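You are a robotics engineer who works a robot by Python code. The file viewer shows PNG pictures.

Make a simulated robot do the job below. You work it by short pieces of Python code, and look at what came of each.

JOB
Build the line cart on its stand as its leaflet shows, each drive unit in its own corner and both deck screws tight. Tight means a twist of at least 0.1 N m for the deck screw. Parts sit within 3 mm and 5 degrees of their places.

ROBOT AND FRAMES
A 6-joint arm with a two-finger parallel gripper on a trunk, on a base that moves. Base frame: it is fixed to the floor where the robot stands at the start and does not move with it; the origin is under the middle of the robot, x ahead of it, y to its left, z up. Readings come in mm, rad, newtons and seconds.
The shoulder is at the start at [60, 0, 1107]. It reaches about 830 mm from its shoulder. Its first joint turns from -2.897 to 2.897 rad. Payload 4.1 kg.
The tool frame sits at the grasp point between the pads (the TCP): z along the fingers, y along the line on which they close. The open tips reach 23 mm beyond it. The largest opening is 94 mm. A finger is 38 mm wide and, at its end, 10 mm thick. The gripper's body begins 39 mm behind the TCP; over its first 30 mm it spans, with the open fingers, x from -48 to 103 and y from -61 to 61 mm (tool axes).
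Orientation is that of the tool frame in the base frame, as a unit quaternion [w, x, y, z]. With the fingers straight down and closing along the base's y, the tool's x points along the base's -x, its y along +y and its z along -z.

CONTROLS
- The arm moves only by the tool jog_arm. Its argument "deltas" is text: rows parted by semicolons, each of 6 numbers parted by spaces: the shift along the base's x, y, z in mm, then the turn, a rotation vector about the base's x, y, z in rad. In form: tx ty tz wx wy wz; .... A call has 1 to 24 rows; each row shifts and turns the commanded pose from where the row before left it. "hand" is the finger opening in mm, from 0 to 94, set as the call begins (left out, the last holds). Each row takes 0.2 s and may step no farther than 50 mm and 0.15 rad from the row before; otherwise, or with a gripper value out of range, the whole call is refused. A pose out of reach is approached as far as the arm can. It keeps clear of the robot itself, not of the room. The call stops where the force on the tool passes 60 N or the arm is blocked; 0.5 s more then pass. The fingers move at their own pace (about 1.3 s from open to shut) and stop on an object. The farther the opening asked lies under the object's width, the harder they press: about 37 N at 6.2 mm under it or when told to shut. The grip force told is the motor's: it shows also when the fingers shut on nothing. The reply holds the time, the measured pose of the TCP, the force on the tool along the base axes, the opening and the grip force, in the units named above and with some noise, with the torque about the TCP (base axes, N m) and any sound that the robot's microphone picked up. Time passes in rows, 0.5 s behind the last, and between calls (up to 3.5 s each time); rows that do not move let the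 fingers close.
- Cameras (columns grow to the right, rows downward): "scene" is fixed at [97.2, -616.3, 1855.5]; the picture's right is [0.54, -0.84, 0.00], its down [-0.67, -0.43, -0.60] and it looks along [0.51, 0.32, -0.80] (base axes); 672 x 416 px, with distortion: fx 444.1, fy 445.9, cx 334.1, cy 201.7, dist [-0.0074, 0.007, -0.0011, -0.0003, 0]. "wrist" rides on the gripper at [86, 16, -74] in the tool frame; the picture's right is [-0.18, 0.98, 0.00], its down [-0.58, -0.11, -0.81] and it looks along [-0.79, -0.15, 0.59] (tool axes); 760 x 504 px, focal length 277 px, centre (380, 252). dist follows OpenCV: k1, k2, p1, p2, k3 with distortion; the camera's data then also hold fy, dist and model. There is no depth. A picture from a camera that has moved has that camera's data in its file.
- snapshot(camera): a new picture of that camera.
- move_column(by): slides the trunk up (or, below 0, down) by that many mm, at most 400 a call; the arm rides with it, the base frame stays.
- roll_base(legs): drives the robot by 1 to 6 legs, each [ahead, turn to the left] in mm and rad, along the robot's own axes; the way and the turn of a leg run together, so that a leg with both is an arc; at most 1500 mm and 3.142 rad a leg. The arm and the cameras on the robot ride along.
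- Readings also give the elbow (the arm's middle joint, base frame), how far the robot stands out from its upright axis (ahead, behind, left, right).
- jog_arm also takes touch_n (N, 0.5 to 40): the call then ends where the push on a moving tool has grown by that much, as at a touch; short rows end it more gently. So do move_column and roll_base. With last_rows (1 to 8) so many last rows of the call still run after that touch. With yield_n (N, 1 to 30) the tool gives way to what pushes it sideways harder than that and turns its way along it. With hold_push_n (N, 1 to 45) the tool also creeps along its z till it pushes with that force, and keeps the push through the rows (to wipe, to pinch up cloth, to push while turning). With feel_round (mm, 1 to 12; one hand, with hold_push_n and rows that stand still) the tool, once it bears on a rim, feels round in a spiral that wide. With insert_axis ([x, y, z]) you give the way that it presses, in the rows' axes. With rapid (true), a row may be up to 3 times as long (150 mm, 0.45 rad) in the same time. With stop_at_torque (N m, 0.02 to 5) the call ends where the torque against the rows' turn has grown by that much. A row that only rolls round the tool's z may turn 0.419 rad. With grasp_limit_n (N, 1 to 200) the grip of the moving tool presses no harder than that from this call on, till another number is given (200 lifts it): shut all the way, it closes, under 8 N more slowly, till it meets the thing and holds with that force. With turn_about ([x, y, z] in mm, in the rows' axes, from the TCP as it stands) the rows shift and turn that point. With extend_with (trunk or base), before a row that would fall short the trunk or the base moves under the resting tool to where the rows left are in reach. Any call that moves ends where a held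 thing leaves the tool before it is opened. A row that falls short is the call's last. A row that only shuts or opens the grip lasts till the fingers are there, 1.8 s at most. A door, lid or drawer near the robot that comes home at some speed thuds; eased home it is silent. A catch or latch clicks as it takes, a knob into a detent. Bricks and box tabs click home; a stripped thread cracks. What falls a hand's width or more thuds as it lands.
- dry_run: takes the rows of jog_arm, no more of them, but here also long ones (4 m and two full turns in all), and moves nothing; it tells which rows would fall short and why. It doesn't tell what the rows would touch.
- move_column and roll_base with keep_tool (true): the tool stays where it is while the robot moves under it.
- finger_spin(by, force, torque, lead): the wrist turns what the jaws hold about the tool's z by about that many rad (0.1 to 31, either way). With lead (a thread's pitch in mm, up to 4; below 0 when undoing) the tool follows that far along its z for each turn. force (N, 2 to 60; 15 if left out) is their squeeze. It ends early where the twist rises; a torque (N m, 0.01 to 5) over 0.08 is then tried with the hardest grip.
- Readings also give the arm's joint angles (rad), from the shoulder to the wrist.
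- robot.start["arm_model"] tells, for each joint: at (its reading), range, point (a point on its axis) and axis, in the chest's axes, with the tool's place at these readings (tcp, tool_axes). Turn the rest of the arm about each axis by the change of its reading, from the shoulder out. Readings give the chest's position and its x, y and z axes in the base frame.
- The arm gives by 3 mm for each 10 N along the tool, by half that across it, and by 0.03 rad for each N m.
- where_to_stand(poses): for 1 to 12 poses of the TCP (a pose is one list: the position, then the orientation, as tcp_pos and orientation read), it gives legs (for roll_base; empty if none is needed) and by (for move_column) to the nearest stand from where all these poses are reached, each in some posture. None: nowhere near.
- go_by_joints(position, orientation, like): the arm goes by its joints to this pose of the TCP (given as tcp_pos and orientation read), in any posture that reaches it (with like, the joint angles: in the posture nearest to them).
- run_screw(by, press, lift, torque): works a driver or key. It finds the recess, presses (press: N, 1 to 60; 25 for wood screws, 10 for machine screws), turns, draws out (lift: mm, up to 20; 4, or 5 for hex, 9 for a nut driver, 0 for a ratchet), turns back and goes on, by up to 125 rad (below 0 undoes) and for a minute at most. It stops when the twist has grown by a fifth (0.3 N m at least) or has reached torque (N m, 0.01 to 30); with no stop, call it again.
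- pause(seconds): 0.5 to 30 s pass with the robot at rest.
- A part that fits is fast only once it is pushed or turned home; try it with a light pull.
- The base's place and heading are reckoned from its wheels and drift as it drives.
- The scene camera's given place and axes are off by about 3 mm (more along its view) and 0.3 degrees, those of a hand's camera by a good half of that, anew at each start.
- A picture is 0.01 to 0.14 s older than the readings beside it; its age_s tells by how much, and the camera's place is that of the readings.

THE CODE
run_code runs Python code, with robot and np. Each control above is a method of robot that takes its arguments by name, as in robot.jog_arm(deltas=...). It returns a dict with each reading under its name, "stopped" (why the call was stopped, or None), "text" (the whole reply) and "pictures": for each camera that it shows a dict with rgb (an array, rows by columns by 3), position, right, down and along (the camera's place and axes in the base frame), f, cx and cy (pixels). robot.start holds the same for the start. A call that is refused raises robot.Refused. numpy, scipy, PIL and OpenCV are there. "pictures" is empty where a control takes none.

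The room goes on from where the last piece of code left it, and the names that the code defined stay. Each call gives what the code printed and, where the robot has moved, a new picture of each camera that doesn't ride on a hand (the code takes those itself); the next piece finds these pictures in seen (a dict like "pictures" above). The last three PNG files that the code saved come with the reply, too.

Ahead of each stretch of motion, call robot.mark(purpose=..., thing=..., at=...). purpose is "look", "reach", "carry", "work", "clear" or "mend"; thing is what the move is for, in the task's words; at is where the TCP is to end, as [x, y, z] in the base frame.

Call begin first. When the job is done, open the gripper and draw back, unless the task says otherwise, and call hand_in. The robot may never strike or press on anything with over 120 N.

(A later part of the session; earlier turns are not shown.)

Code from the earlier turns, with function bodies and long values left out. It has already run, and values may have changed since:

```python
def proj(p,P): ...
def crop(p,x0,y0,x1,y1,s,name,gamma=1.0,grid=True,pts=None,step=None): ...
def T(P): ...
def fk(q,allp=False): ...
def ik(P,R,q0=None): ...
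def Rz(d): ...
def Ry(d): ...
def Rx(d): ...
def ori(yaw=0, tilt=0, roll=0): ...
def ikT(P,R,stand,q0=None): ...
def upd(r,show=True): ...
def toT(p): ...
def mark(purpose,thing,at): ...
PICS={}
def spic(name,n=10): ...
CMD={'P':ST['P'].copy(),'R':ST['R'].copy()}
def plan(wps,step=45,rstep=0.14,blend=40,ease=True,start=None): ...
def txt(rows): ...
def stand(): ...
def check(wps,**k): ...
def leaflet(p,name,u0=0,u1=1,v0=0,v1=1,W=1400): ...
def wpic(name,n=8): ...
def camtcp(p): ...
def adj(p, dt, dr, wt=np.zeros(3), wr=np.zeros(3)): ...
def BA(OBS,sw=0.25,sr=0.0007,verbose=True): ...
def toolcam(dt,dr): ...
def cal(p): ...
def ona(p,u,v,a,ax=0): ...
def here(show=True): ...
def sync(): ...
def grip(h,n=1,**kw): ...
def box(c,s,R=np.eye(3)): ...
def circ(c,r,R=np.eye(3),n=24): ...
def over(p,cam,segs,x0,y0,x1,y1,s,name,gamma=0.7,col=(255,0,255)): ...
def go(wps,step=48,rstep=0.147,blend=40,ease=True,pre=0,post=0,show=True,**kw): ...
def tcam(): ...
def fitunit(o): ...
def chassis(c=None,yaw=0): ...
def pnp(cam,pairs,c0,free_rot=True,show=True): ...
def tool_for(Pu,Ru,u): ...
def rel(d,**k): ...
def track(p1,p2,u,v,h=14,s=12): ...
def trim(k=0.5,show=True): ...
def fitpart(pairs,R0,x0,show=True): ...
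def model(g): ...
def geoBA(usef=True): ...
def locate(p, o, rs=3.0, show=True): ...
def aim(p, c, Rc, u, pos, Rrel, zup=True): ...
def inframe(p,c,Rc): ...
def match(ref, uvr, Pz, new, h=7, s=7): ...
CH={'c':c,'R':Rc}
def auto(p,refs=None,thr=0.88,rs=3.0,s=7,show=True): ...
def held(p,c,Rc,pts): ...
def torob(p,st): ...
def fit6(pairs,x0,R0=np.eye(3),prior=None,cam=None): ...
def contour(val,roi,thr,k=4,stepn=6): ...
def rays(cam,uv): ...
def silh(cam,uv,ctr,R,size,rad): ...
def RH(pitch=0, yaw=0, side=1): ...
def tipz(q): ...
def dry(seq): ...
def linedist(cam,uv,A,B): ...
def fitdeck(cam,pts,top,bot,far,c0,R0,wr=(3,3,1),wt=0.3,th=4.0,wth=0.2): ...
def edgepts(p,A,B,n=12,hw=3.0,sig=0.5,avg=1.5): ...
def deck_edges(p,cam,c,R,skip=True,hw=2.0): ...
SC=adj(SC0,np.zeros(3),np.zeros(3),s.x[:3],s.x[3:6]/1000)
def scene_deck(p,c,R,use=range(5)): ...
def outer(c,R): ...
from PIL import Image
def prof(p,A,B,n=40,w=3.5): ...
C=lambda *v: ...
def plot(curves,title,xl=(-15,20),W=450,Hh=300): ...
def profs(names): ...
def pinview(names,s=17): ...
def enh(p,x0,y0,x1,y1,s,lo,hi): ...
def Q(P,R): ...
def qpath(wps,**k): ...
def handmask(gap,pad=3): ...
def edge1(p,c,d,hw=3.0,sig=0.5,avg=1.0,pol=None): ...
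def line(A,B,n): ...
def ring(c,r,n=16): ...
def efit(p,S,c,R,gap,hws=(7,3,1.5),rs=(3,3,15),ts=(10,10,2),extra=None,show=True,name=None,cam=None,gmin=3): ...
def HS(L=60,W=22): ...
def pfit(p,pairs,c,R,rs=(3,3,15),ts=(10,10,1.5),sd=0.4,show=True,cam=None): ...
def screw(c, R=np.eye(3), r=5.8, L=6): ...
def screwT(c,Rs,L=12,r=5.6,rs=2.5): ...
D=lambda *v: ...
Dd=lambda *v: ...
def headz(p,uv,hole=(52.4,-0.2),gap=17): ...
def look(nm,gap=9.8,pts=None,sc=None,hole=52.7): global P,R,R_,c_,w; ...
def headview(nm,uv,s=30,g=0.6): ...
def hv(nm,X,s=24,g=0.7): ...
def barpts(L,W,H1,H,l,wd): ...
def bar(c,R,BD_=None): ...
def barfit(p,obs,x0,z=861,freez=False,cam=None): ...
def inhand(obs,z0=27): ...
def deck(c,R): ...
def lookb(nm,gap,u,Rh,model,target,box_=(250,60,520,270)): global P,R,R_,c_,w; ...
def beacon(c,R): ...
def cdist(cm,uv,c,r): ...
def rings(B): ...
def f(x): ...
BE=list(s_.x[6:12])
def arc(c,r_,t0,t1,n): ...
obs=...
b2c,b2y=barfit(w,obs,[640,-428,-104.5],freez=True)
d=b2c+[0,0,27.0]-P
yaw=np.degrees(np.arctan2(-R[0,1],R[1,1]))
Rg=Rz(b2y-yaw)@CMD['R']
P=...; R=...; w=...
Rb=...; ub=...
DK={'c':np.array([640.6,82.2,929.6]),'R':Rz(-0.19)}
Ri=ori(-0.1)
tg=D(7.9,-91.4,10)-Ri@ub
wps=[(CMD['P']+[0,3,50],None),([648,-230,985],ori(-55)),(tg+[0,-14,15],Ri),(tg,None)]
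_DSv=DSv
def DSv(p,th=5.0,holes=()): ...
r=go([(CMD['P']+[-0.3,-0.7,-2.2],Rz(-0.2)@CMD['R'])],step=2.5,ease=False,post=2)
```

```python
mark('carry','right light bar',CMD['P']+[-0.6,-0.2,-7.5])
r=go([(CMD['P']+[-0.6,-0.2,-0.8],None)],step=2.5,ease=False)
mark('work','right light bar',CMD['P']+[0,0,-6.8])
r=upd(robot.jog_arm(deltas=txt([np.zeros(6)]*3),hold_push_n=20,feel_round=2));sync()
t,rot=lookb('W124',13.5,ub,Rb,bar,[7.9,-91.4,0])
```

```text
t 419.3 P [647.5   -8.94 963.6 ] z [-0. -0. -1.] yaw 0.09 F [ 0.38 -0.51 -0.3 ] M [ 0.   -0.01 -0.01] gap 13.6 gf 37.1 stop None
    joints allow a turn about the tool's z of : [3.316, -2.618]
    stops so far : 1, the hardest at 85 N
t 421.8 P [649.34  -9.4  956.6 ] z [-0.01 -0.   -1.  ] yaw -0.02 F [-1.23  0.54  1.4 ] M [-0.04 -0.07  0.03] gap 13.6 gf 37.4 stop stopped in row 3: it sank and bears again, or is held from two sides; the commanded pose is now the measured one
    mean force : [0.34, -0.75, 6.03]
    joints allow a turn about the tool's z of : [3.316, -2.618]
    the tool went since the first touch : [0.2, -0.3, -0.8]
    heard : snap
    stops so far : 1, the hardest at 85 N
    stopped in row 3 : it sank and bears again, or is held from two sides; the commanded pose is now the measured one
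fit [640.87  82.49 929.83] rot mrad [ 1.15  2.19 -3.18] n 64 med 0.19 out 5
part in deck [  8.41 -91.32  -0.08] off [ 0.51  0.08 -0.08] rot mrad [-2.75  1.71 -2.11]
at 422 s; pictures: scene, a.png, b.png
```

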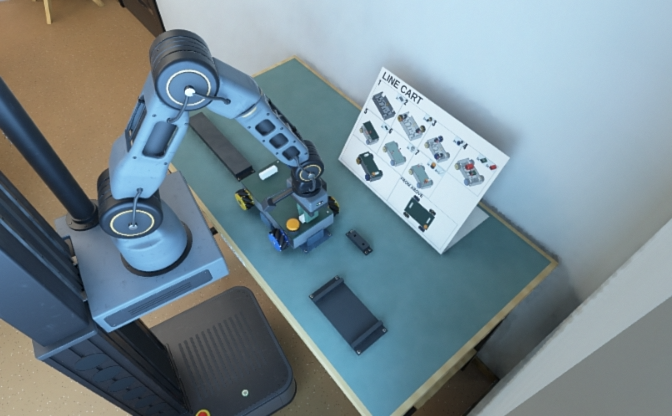

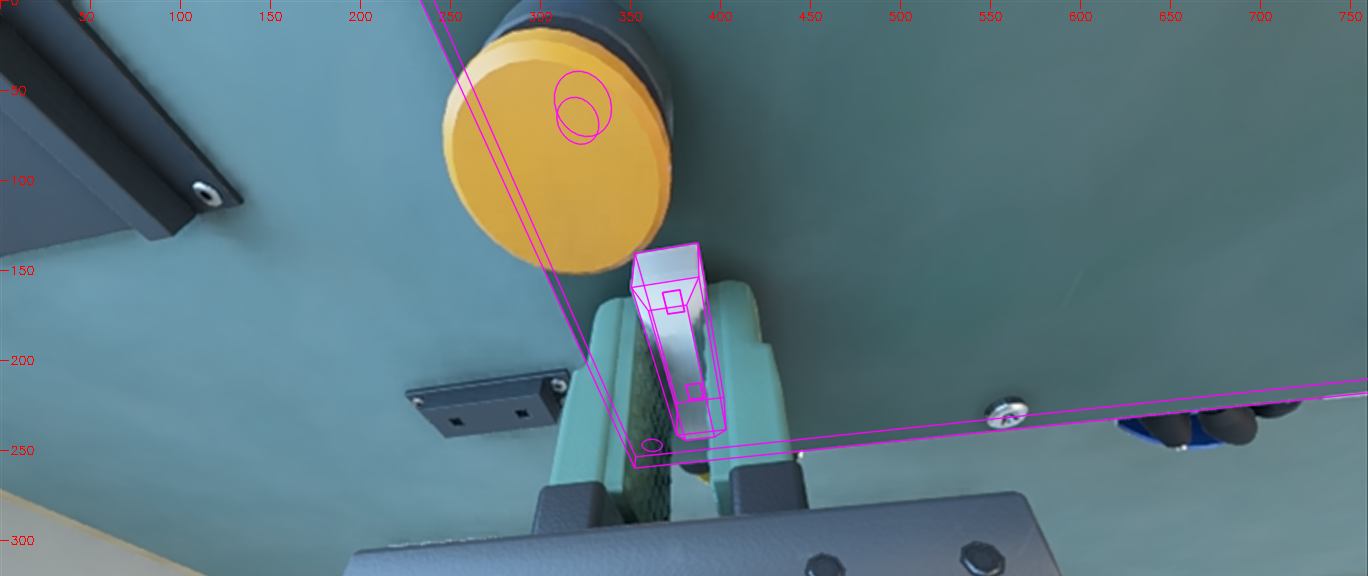

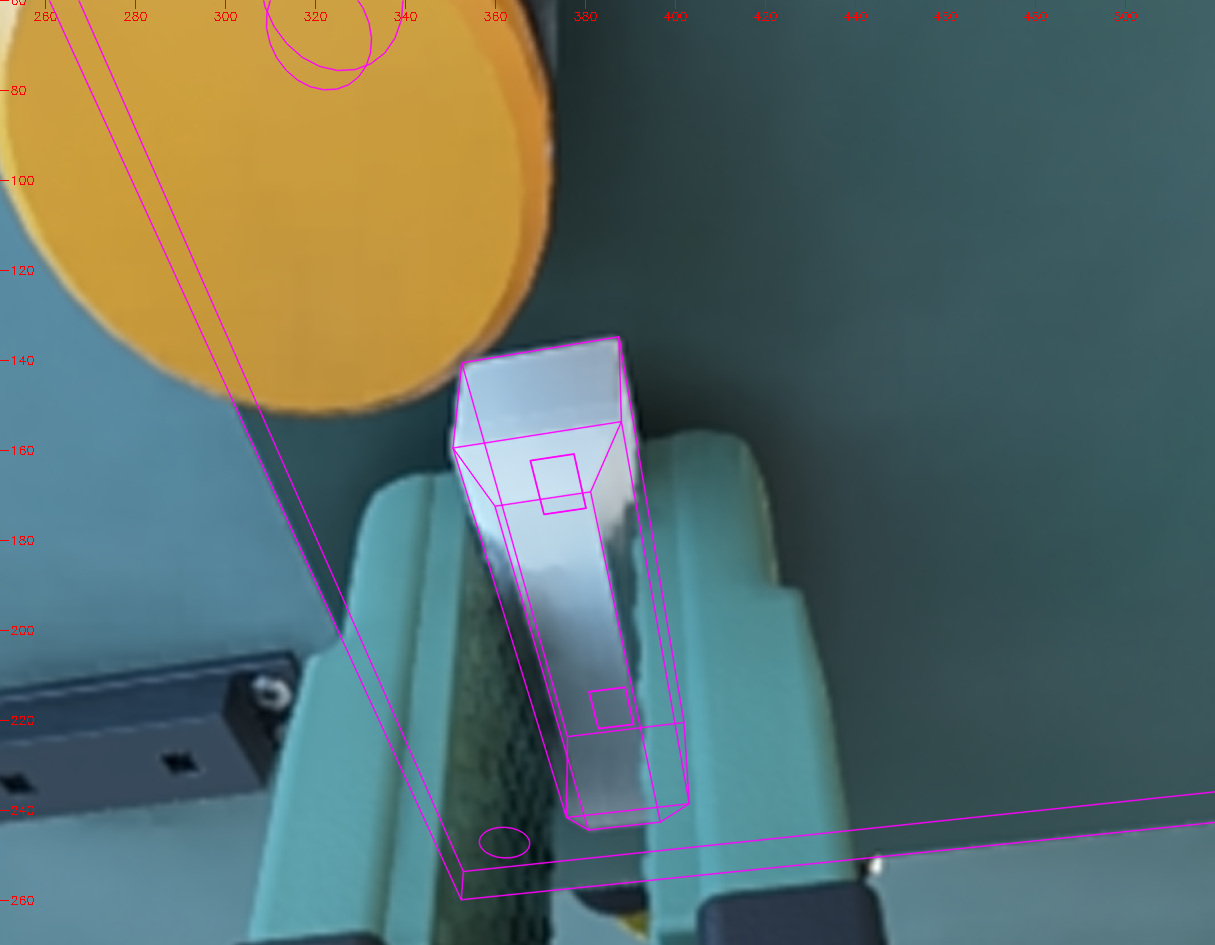

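```python
mark('work','right light bar',CMD['P']+[0,0,1.5])
r=go([(CMD['P']+[-0.2,0,1.5],None)],step=1.0,ease=False,post=3)
t2,rot=lookb('W125',13.5,ub,Rb,bar,[7.9,-91.4,0])
if r['mean force'][2]<-1.6 and t2[2]-t[2]<0.7:
    wps=[(CMD['P']+[0,0,60],None),([600,-5,1120],None)]
    if check(wps)<1:
        mark('clear','line cart',wps[-1][0])
        r=go(wps,pre=2,hand=60)
        w=wpic('W126',24);P,R=camtcp(w)
        c_,R_=efit(w,_DSv(w),DK['c'],DK['R'],60,ts=(10,10,2),hws=(5,3,2,1.5))
        S=box(c_+R_@[0,0,-2.5],[129.4,240,5],R_)+bar(c_+R_@[8,91.4,0],R_)+bar(c_+R_@[8,-91.4,0],R_)+beacon(c_+R_@[-45.8,-100.2,0],R_)
        over(w,cal(w),S,230,0,630,200,3.4,'a.png',0.9)
        o=crop(w,230,0,630,200,3.4,'b.png',0.9,grid=False);Image.fromarray(o[::-1,::-1]).save('b.png')
        s=spic('S18',20);q=proj(SC,CH['c'])
        crop(s,q[0]-70,q[1]-60,q[0]+70,q[1]+55,8,'c.png',0.8)
```

```text
t 422.8 P [649.34  -9.4  956.6 ] z [-0.01 -0.   -1.  ] yaw -0.15 F [ 0.32  0.31 -3.4 ] M [-0.03 -0.02  0.01] gap 13.6 gf 37.1 stop None
    mean force : [-0.09, 0.28, -3.0]
    joints allow a turn about the tool's z of : [3.316, -2.618]
    stops so far : 1, the hardest at 85 N
fit [640.81  82.52 929.88] rot mrad [ 1.21  1.83 -3.03] n 64 med 0.17 out 5
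part in deck [  8.4  -91.31  -0.06] off [ 0.5   0.09 -0.06] rot mrad [-2.84  1.35 -2.48]
rows 5 maxerr 0.0 qmin [ 0.17 -0.04  0.    2.19 -0.01  0.54 -0.37] qmax [ 0.21  0.41  0.    2.26 -0.    0.93 -0.33] qend [ 0.21 -0.04  0.    2.26 -0.    0.93 -0.37]
t 425.5 P [ 599.92   -6.65 1118.3 ] z [-0. -0. -1.] yaw -0.15 F [-0.03  0.1   0.4 ] M [0.01 0.03 0.  ] gap 60.1 gf 0.0 stop None
    joints allow a turn about the tool's z of : [3.316, -2.618]
    stops so far : 1, the hardest at 85 N
fit [640.59  82.42 929.13] rot mrad [-2.85 -0.54 -5.56] n 86 med 0.21 out 14
at 426 s; pictures: scene, a.png, b.png, c.png
```

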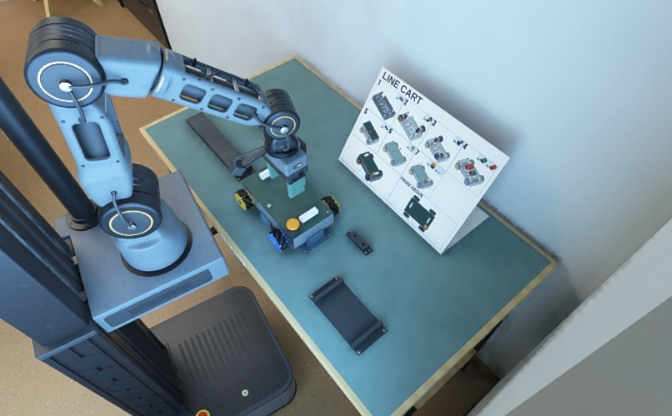

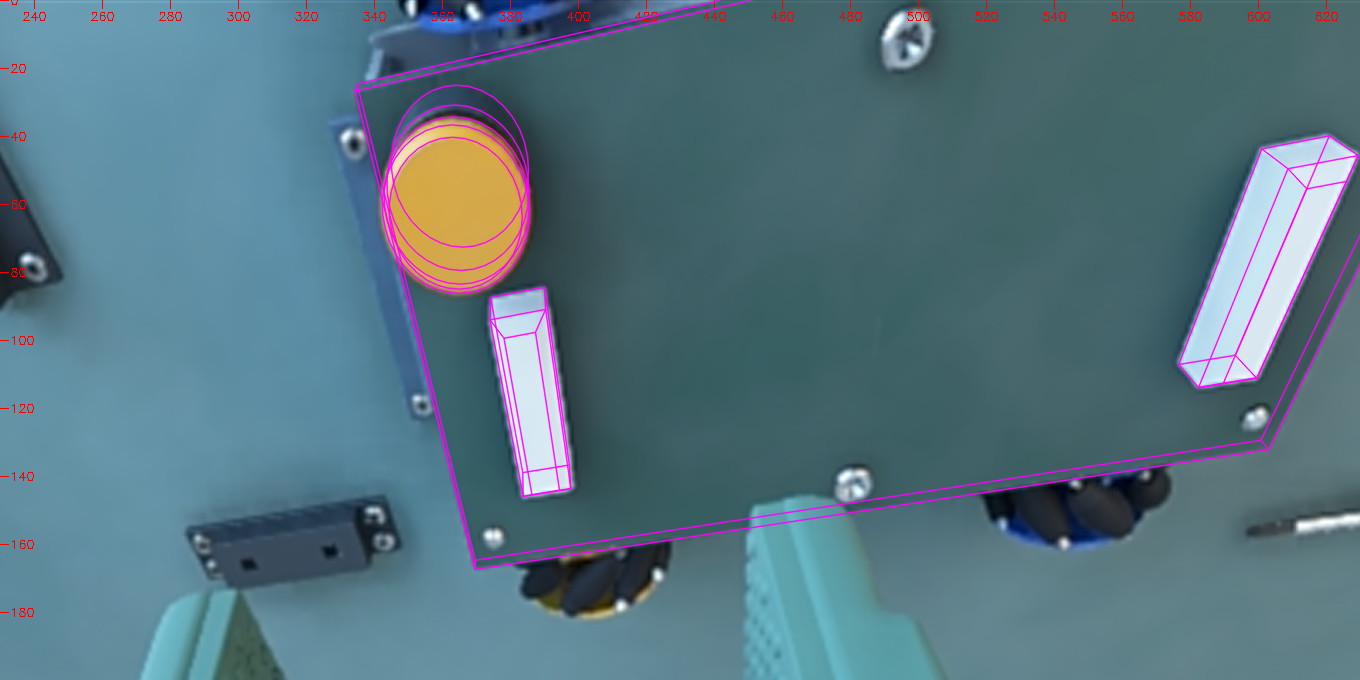

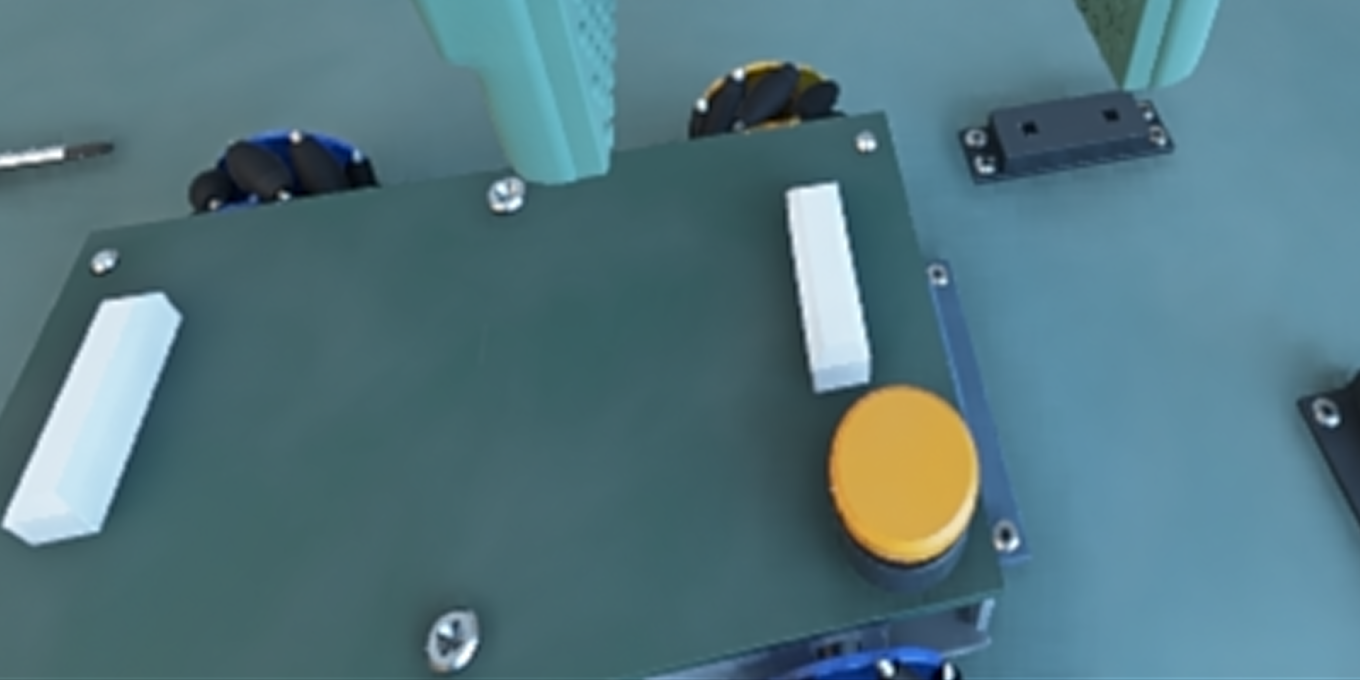

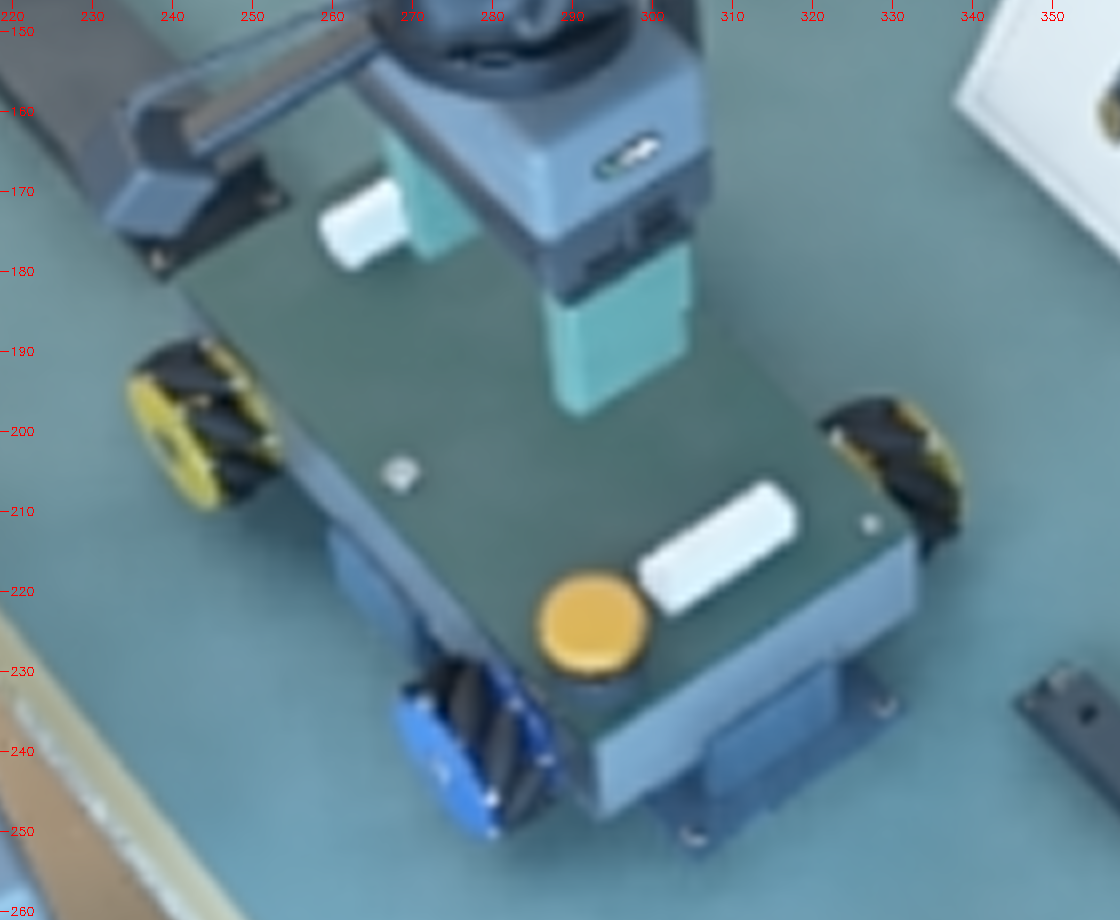

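```python
a={'rgb':robot.start['pictures']['scene']['rgb'].astype(np.float32)};b=PICS['S18']
for nm,(u,v) in {'screwdriver':(257,116),'leaflet':(478,172),'leaflet foot':(440,245),'screw holder':(366,249),'deck rest':(378,334)}.items(): print(nm,track(a,b,u,v,h=7,s=6))
Image.fromarray(np.hstack([crop(p,130,40,570,410,1.55,'a.png',1.0,grid=False) for p in(a,b)])).save('a.png')
```

```text
screwdriver (array([6.  , 2.25]), 0.42)
leaflet (array([0., 0.]), 0.999)
leaflet foot (array([0., 0.]), 0.998)
screw holder (array([0., 0.]), 0.62)
deck rest (array([-6., -6.]), 0.359)
at 426 s; pictures: a.png
```

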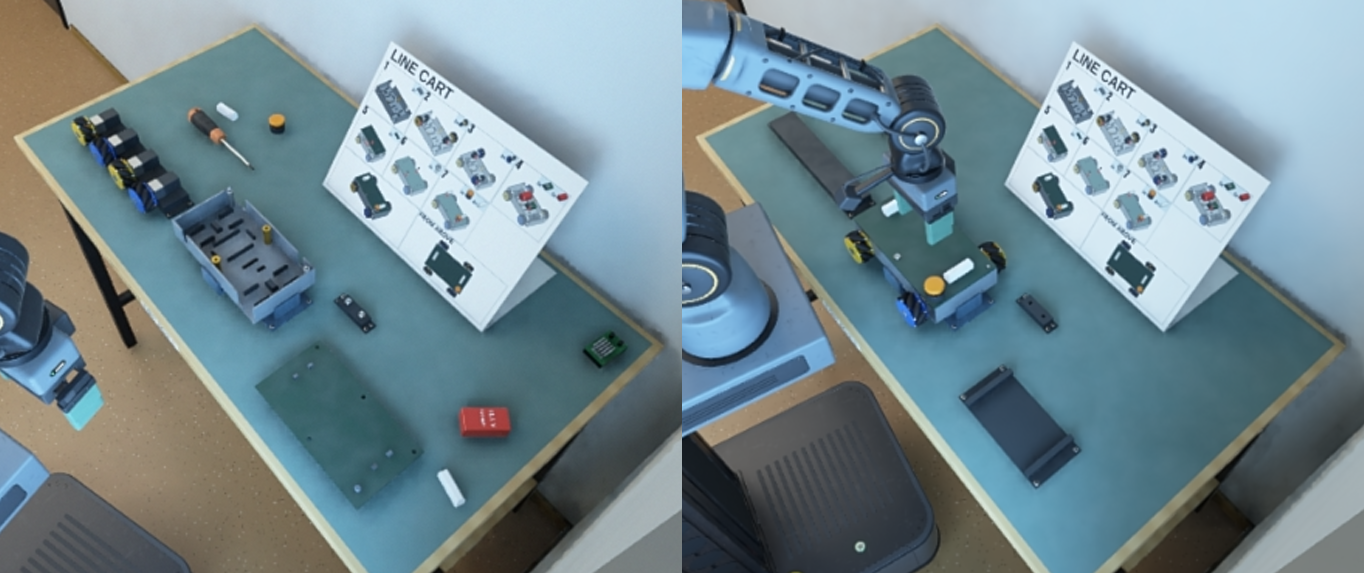

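Request:
hand_in()

```text
Handed in.
```

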